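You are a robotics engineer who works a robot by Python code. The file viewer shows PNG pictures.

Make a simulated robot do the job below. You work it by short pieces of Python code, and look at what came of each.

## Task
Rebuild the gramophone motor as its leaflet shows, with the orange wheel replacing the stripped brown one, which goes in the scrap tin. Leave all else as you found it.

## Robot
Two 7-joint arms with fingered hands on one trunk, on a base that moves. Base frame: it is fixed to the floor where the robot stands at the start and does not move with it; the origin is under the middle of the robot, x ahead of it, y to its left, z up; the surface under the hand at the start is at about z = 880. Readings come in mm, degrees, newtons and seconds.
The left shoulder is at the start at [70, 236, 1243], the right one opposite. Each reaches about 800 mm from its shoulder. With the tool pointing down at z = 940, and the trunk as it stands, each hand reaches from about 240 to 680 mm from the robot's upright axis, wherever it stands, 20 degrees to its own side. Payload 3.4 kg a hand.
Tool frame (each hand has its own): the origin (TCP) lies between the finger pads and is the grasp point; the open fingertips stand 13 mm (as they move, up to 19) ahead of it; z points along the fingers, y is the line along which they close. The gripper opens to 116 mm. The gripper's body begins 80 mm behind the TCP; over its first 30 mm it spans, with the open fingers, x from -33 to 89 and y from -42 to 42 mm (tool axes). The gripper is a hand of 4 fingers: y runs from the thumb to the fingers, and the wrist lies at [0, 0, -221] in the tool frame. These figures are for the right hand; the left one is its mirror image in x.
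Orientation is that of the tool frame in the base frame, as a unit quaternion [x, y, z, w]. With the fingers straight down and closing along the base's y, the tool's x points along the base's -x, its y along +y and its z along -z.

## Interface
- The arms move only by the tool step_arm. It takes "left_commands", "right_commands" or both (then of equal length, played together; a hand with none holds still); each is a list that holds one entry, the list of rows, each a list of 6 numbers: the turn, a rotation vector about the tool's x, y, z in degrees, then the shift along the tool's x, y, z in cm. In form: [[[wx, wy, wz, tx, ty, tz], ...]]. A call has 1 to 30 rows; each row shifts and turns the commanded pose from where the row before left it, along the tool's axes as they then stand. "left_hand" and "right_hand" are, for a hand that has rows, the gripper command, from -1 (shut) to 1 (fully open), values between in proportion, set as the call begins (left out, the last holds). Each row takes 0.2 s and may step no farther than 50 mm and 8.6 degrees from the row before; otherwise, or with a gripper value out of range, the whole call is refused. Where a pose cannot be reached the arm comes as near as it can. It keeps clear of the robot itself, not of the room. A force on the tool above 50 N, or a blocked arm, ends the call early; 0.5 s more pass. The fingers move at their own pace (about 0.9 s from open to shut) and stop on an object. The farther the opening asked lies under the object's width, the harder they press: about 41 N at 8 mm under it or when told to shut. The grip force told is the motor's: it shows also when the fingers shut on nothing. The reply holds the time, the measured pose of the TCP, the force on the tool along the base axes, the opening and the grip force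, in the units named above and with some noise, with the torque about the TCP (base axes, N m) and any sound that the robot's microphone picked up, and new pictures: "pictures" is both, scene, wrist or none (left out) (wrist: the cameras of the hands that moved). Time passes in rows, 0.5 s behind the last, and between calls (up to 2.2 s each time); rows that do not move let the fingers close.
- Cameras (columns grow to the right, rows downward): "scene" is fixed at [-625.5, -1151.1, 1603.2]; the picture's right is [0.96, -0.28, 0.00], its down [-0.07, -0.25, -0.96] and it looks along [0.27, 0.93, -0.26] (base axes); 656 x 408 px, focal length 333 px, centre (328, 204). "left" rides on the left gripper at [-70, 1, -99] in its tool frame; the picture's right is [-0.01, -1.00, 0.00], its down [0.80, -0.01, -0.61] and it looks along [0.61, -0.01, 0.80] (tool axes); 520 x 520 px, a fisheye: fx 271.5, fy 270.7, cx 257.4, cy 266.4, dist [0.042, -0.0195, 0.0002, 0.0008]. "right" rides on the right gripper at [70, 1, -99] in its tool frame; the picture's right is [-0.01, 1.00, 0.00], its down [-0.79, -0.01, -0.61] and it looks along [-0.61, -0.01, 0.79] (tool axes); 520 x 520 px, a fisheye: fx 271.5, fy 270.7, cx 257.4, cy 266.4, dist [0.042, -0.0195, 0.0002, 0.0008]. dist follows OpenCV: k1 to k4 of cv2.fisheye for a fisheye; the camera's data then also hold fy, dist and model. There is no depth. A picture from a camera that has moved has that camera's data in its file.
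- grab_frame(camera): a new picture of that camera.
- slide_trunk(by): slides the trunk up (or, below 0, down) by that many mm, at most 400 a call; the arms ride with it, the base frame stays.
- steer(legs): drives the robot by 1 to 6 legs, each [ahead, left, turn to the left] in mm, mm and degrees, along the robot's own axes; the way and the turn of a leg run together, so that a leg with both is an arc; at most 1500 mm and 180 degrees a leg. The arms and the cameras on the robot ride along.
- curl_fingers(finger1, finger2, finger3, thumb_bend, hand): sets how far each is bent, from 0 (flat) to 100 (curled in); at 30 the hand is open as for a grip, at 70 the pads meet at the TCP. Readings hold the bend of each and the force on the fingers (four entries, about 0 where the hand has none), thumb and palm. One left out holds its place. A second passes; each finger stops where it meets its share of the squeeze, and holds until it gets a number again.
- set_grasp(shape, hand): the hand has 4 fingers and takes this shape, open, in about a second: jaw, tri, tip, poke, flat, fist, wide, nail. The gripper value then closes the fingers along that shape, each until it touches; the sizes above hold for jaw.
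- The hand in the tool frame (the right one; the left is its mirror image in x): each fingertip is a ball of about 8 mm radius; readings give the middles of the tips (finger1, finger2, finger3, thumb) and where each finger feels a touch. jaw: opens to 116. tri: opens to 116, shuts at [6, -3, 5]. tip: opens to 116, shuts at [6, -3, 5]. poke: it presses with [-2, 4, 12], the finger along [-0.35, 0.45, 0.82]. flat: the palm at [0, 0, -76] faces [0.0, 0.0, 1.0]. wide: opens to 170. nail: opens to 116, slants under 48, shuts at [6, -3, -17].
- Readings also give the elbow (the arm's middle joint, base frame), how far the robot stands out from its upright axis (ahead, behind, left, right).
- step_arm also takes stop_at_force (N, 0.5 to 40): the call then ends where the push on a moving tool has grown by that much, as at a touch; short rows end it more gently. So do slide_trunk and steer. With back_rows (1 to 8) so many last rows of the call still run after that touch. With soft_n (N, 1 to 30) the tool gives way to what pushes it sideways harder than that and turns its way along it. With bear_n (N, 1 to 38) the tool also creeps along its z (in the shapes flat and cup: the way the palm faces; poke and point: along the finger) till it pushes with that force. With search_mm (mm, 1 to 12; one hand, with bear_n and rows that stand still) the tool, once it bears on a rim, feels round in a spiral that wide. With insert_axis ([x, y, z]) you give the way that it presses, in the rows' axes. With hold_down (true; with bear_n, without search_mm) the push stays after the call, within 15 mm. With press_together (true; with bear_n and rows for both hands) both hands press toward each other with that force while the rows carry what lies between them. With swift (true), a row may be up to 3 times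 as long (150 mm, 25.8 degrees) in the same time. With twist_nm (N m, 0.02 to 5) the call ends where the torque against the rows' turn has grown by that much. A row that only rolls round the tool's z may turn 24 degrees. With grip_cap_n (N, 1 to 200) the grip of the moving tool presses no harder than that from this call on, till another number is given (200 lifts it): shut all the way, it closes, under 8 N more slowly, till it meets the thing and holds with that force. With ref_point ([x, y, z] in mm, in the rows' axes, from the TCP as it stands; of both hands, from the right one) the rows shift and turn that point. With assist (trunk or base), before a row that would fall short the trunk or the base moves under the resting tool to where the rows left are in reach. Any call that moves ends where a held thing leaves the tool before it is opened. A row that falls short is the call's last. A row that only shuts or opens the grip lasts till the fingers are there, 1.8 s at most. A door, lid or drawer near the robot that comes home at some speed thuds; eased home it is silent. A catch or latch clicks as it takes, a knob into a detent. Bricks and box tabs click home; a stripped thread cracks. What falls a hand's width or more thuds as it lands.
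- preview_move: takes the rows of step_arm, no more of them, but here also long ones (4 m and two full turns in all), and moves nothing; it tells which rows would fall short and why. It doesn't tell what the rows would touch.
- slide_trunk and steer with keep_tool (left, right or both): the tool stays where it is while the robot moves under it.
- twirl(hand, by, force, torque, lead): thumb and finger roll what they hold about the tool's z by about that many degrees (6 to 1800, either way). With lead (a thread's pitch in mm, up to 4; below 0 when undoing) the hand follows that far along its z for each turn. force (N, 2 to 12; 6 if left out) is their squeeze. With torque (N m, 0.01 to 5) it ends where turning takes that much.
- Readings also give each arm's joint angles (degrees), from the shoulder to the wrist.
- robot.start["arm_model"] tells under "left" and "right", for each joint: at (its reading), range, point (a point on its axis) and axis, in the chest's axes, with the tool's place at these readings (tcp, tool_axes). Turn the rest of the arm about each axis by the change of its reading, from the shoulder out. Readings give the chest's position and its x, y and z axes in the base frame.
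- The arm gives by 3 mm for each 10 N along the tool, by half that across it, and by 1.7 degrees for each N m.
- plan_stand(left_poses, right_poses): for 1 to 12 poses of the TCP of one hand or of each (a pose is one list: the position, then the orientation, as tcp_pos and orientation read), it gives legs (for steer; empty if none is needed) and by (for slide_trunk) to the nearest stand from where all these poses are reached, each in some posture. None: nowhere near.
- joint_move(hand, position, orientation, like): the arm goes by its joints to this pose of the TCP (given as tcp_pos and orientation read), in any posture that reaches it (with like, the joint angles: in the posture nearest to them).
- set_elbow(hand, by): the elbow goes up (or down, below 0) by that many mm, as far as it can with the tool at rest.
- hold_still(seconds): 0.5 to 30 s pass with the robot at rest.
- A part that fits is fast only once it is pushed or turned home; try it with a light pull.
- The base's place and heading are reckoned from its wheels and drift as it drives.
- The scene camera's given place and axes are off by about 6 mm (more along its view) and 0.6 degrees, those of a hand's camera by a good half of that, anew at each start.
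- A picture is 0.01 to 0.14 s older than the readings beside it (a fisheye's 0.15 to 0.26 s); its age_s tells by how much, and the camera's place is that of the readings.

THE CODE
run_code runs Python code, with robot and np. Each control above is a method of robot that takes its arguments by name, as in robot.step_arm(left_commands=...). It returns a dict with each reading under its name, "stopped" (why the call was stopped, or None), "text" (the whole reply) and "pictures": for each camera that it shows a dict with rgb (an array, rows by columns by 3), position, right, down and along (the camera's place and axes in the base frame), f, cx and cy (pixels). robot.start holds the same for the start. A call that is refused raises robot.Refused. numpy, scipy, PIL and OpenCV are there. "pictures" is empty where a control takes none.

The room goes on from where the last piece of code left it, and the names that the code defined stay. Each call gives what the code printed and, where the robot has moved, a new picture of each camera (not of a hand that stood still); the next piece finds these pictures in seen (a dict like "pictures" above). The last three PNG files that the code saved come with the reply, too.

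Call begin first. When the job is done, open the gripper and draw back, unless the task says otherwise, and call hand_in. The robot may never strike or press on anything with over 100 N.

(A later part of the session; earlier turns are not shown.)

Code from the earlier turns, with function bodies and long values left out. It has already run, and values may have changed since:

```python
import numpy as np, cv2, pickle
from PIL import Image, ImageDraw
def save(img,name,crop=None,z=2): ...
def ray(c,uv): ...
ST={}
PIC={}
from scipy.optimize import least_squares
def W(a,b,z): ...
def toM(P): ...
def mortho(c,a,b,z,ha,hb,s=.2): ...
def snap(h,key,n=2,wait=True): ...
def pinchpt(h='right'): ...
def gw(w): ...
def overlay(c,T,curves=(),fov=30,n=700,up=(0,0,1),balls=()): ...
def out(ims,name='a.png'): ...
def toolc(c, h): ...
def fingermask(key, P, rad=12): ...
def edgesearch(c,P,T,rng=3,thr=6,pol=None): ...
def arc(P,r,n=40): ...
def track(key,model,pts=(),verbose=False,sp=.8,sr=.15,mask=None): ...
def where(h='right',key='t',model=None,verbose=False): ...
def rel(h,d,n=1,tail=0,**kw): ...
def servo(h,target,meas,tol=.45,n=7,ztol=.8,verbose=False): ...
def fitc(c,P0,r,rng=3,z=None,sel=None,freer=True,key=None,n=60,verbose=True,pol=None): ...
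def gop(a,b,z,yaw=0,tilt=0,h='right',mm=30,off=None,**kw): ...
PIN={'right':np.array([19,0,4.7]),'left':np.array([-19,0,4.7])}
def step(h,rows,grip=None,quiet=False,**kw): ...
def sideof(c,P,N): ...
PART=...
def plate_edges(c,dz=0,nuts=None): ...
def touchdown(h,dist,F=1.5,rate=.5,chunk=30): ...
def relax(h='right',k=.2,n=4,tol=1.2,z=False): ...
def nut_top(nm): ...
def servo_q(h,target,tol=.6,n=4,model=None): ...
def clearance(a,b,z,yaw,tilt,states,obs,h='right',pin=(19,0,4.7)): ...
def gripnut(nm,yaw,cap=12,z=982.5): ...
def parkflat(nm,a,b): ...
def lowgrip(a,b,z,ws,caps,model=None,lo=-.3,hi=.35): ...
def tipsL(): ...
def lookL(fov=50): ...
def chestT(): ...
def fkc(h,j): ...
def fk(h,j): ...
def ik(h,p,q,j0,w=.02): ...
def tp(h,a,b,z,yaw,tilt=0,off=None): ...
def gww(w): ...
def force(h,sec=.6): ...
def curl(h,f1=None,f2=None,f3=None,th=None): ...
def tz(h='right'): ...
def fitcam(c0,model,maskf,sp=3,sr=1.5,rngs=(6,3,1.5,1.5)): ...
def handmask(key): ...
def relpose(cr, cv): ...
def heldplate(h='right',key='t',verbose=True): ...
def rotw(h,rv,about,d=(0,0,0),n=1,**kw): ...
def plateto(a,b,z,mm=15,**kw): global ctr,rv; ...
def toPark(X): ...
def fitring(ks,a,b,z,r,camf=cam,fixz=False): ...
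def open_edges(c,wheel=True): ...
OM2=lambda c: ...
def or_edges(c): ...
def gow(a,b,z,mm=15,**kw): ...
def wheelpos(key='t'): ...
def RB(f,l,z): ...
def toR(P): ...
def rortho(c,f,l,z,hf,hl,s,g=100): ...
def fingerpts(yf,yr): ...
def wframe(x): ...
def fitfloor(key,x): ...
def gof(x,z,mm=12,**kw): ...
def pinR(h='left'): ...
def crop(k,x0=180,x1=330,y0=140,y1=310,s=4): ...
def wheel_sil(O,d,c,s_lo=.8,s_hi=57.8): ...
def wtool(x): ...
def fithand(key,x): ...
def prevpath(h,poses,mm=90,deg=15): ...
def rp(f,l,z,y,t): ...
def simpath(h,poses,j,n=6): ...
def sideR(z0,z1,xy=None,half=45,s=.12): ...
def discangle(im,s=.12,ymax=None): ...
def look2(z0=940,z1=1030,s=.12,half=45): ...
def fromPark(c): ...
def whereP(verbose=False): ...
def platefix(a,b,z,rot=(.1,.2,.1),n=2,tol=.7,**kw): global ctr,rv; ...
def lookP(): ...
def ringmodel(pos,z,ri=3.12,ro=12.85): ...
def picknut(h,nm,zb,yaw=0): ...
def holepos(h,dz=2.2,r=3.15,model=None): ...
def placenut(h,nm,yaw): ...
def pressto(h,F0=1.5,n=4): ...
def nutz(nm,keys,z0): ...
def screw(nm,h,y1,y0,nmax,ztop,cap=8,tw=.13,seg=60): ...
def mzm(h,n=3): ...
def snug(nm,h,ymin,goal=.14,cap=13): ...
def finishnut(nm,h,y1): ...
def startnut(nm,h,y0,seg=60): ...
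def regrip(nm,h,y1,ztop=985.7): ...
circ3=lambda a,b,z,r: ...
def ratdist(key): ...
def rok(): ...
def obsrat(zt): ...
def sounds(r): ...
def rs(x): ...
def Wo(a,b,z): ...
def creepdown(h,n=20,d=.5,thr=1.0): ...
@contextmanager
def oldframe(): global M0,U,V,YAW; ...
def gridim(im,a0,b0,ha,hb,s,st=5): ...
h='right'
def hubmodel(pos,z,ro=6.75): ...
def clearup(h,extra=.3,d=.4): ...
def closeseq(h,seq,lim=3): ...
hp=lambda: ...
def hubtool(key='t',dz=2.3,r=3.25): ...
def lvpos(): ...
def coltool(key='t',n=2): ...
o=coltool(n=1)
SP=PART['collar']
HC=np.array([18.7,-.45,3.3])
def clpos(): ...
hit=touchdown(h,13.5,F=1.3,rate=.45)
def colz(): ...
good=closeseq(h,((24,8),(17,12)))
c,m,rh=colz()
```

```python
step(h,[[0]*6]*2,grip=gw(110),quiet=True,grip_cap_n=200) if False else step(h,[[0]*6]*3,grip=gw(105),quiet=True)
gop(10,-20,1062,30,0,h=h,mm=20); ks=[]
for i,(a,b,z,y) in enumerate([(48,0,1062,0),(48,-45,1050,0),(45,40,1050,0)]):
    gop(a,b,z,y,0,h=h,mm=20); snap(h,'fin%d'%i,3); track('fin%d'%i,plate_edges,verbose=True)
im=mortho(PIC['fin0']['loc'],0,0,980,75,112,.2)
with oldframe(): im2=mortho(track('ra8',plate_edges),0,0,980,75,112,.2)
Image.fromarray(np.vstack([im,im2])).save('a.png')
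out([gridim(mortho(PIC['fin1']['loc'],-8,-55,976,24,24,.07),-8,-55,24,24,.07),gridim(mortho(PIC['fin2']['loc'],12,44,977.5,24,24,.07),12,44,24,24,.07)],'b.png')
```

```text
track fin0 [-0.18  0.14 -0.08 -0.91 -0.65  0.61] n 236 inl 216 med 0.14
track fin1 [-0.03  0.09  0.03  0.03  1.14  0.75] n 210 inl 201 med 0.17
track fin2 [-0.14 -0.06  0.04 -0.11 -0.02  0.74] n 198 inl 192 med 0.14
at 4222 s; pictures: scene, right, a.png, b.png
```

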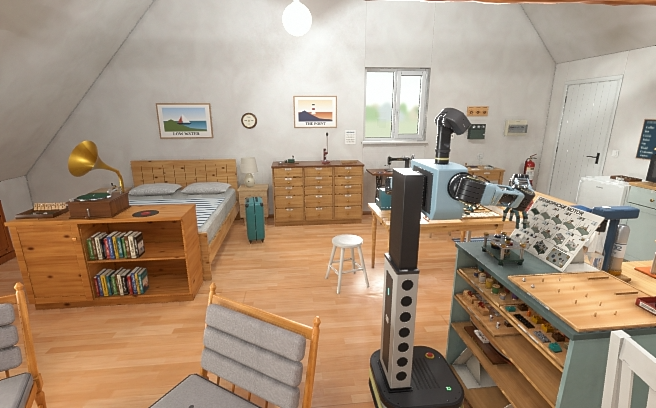

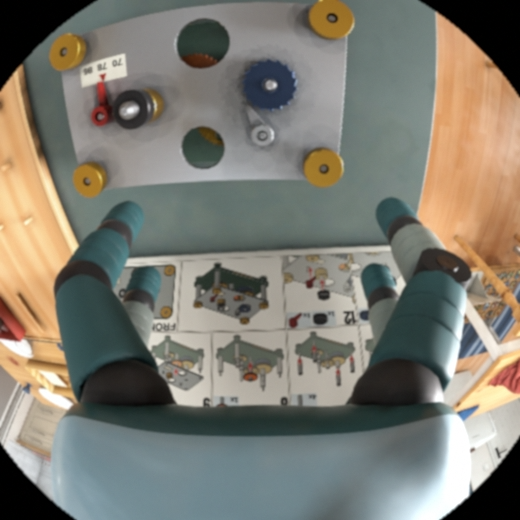

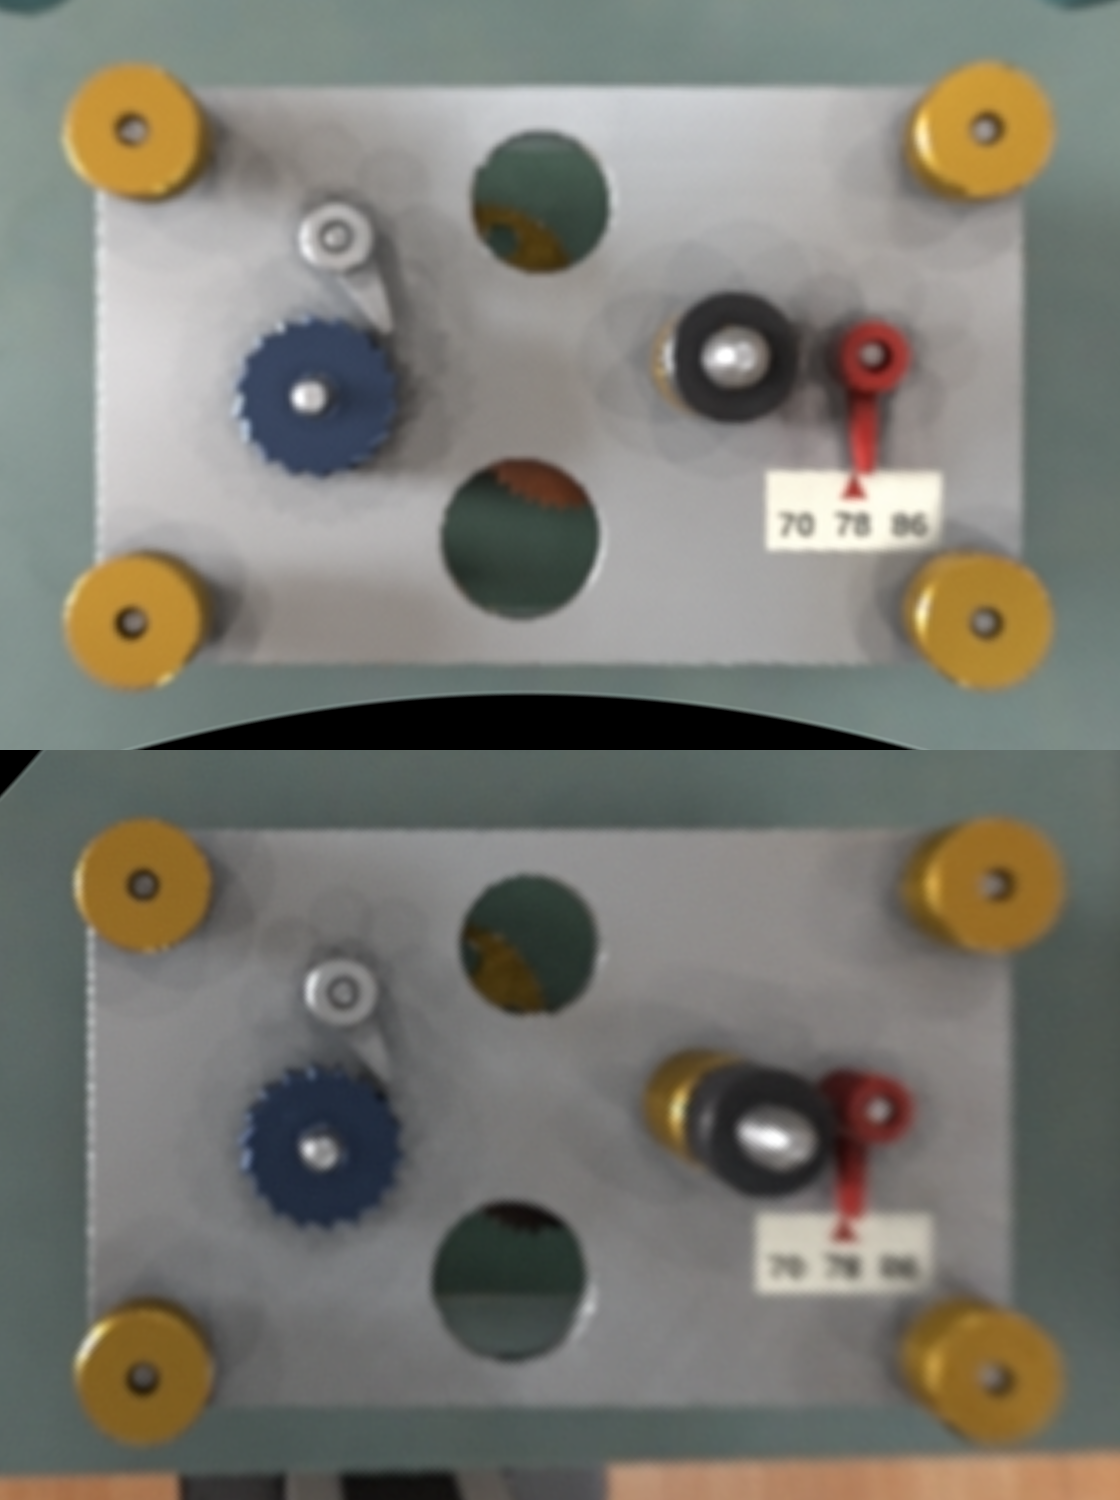

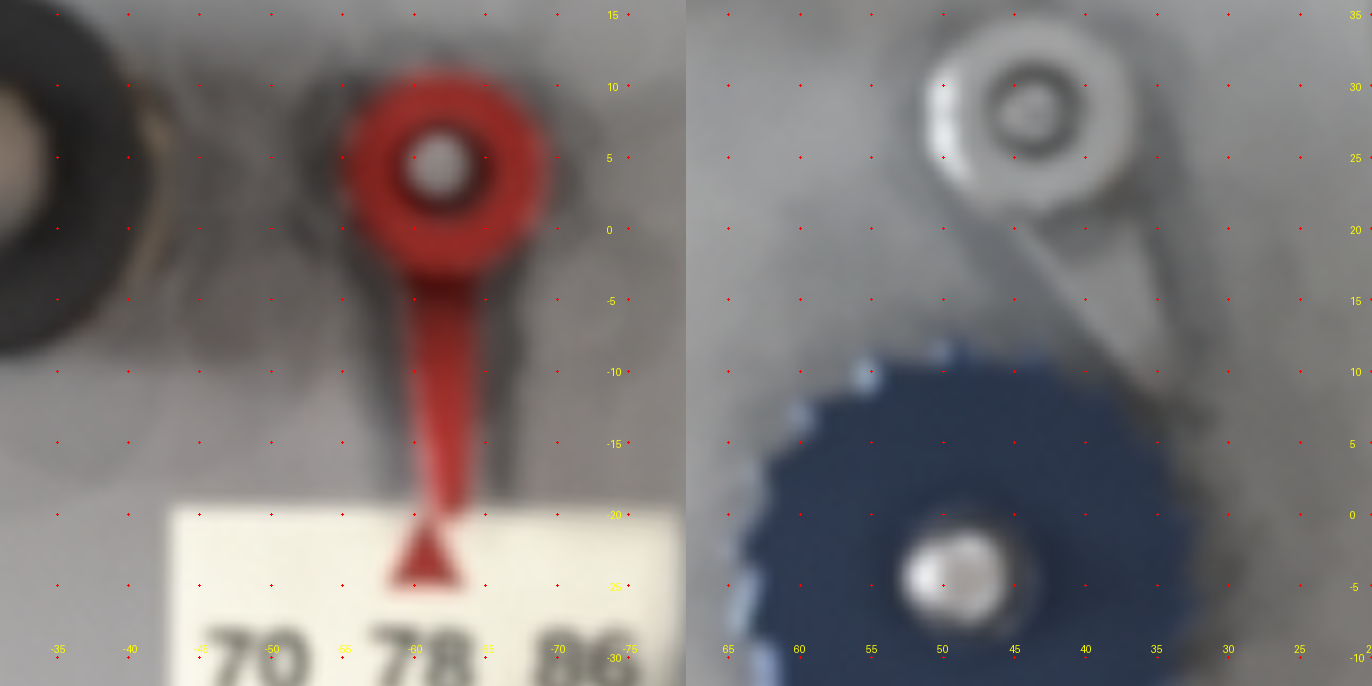

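```python
gop(40,-170,1070,0,0,h='right',mm=30); gop(150,-470,1060,0,0,h='right',mm=35); ct=snap('right','tinF',2)
gop(-75,150,1000,-40,70,h='left',mm=25); cl=snap('left','sideF',3)
out([overlay(cl,W(0,10,950),[],fov=62,n=1000)])
gop(-40,300,1030,-40,70,h='left',mm=30)
save(ct['rgb'],'b.png',(20,60,500,410),2.2)
```

```text
at 4232 s; pictures: scene, right, left, a.png, b.png
```

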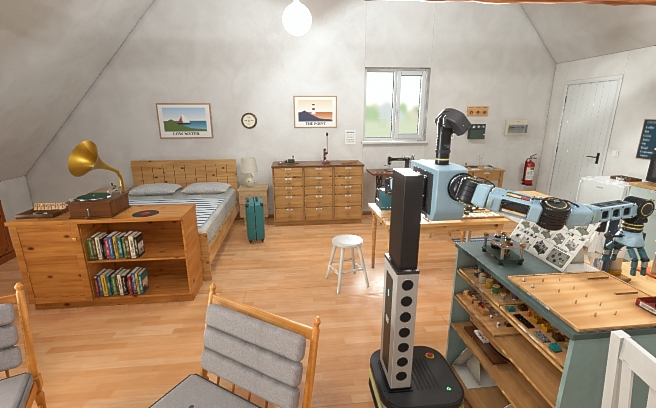

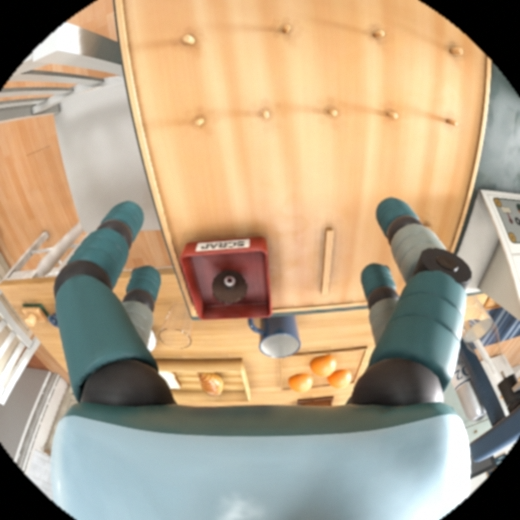

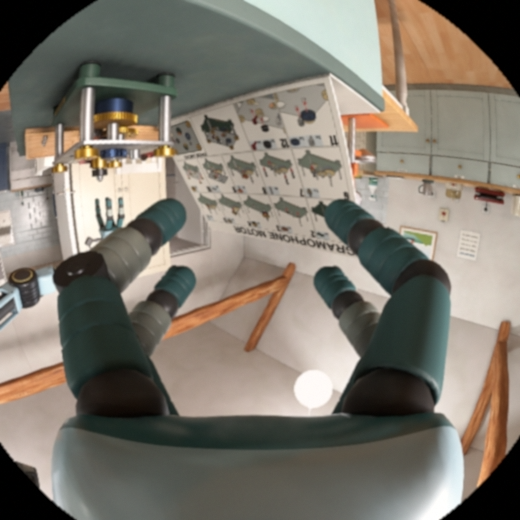

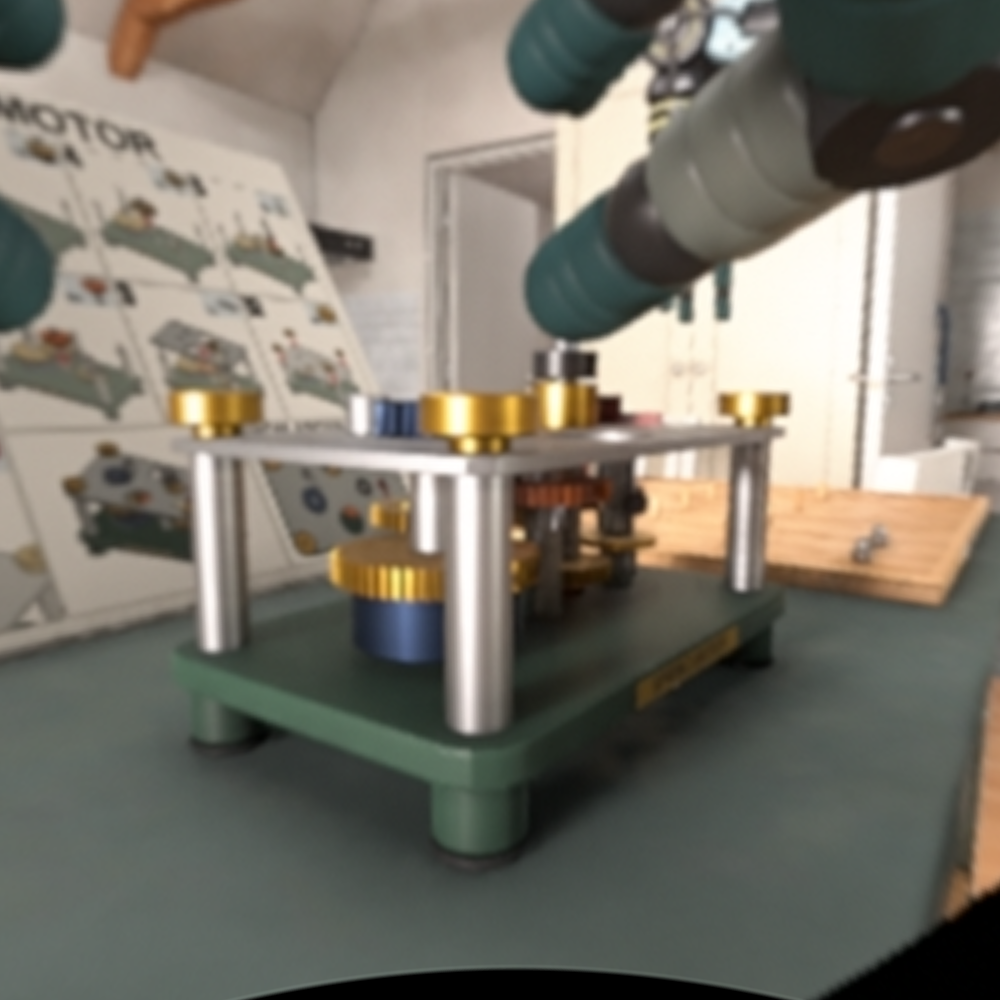

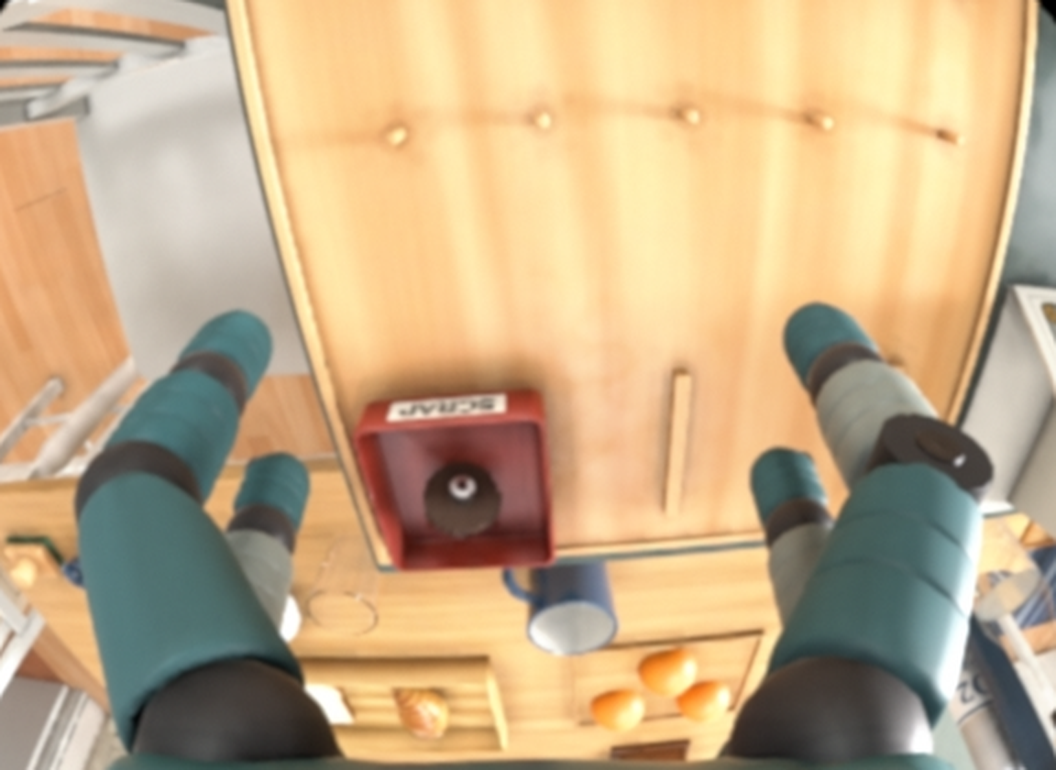

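```python
def ringz(keys,a,b,z,r):
    x=np.array([a,b,z,r],float)
    for rg in(2.5,1.5,1.2):
        D=[]
        for k in keys:
            c=PIC[k]['loc']; P,T,N=arc(W(*x[:3]),x[3],48); m=fingermask(k,P)&(sideof(c,P,N)<-.02)
            if m.sum()<8: continue
            e,n,g=edgesearch(c,P[m],T[m],rg); D.append((c['position'],ray(c,e[g])))
        def res(y):
            C=W(a,b,0); o=[]
            for p,d in D:
                E=p+d*((y[0]-p[2])/d[:,2])[:,None]; o.append(np.hypot(*(E-C)[:,:2].T)-y[1])
            return np.concatenate(o)
        s_=least_squares(res,x[2:],loss='cauchy',f_scale=.2); x[2:]=s_.x
    return x[2:].round(2)
new=['fin0','fin1','fin2','cz0','mv1','mv3']
print('collar now',ringz(['fin0','fin1','fin2','cz0'],*SP,1000,11.75))
for n in('NL','NR','FL','FR'): print(n,ringz(['fin0','fin1','fin2','mv0','mv1','mv2','mv3','mv4','mv5'],*PART[n],985.5,12.85))
with oldframe():
    old=['ra8','ra11','ra6','ra4','ra10','ra12','ra7','ra13','ra14']
    for k in old: track(k,plate_edges)
    print('collar before',ringz(old,*SP,1000,11.75))
    for n in('NL','NR','FL','FR'): print(n,ringz(old,*PART[n],985.5,12.85))
print(prevpath('right',[tp('right',-60,-330,1120,0,0)]),prevpath('left',[tp('left',-60,400,1110,-40,70)]))
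gop(-60,-330,1120,0,0,h='right',mm=35); gop(-60,400,1110,-40,70,h='left',mm=35)
step('right',[[0]*6]*4,grip=1,quiet=True); step('left',[[0]*6]*4,grip=1,quiet=True)
print(pinchpt('right'),pinchpt('left'),ST['right_grip_width'],ST['left_grip_width'],ST['right_contact_force'],ST['left_contact_force'])
```

```text
collar now [1000.39   11.69]
NL [986.37  12.64]
NR [985.03  12.93]
FL [985.47  12.58]
FR [985.51  12.72]
collar before [999.79  11.68]
NL [985.23  12.91]
NR [985.02  13.14]
FL [985.39  12.91]
FR [985.8   12.75]
(3, 'every row is in reach') (2, 'every row is in reach')
[ -63.19 -329.86 1123.55] [ -58.66  400.66 1108.24] 115.2 115.3 [0.2, -0.1, 0.3] [0.7, -0.8, 0.0]
at 4239 s; pictures: scene, right, left
```

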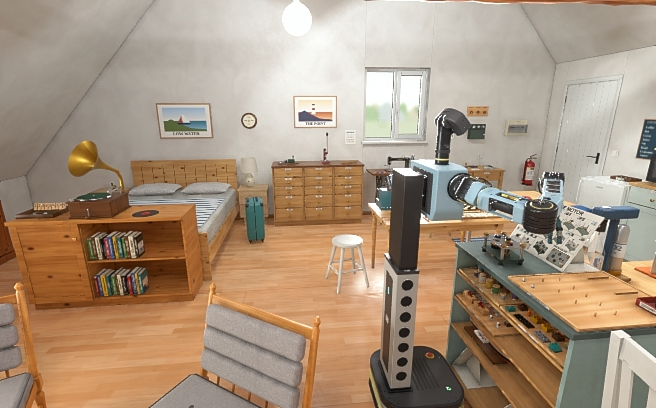

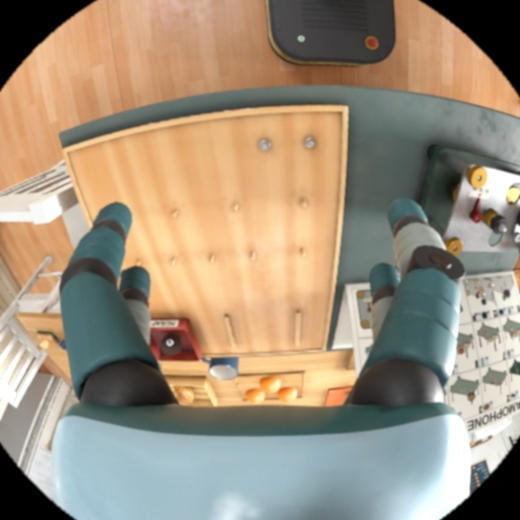

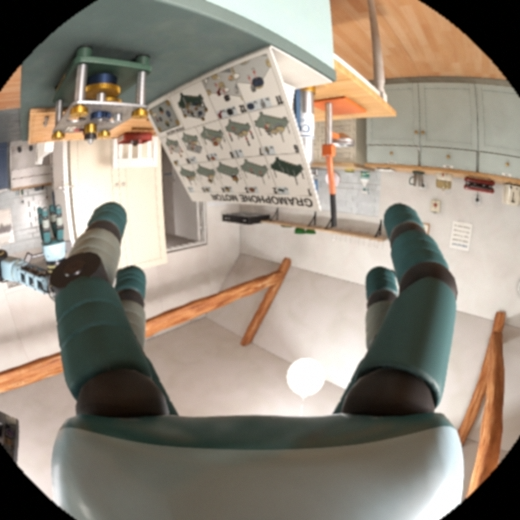

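Request:
hand_in()

```text
Handed in.
```

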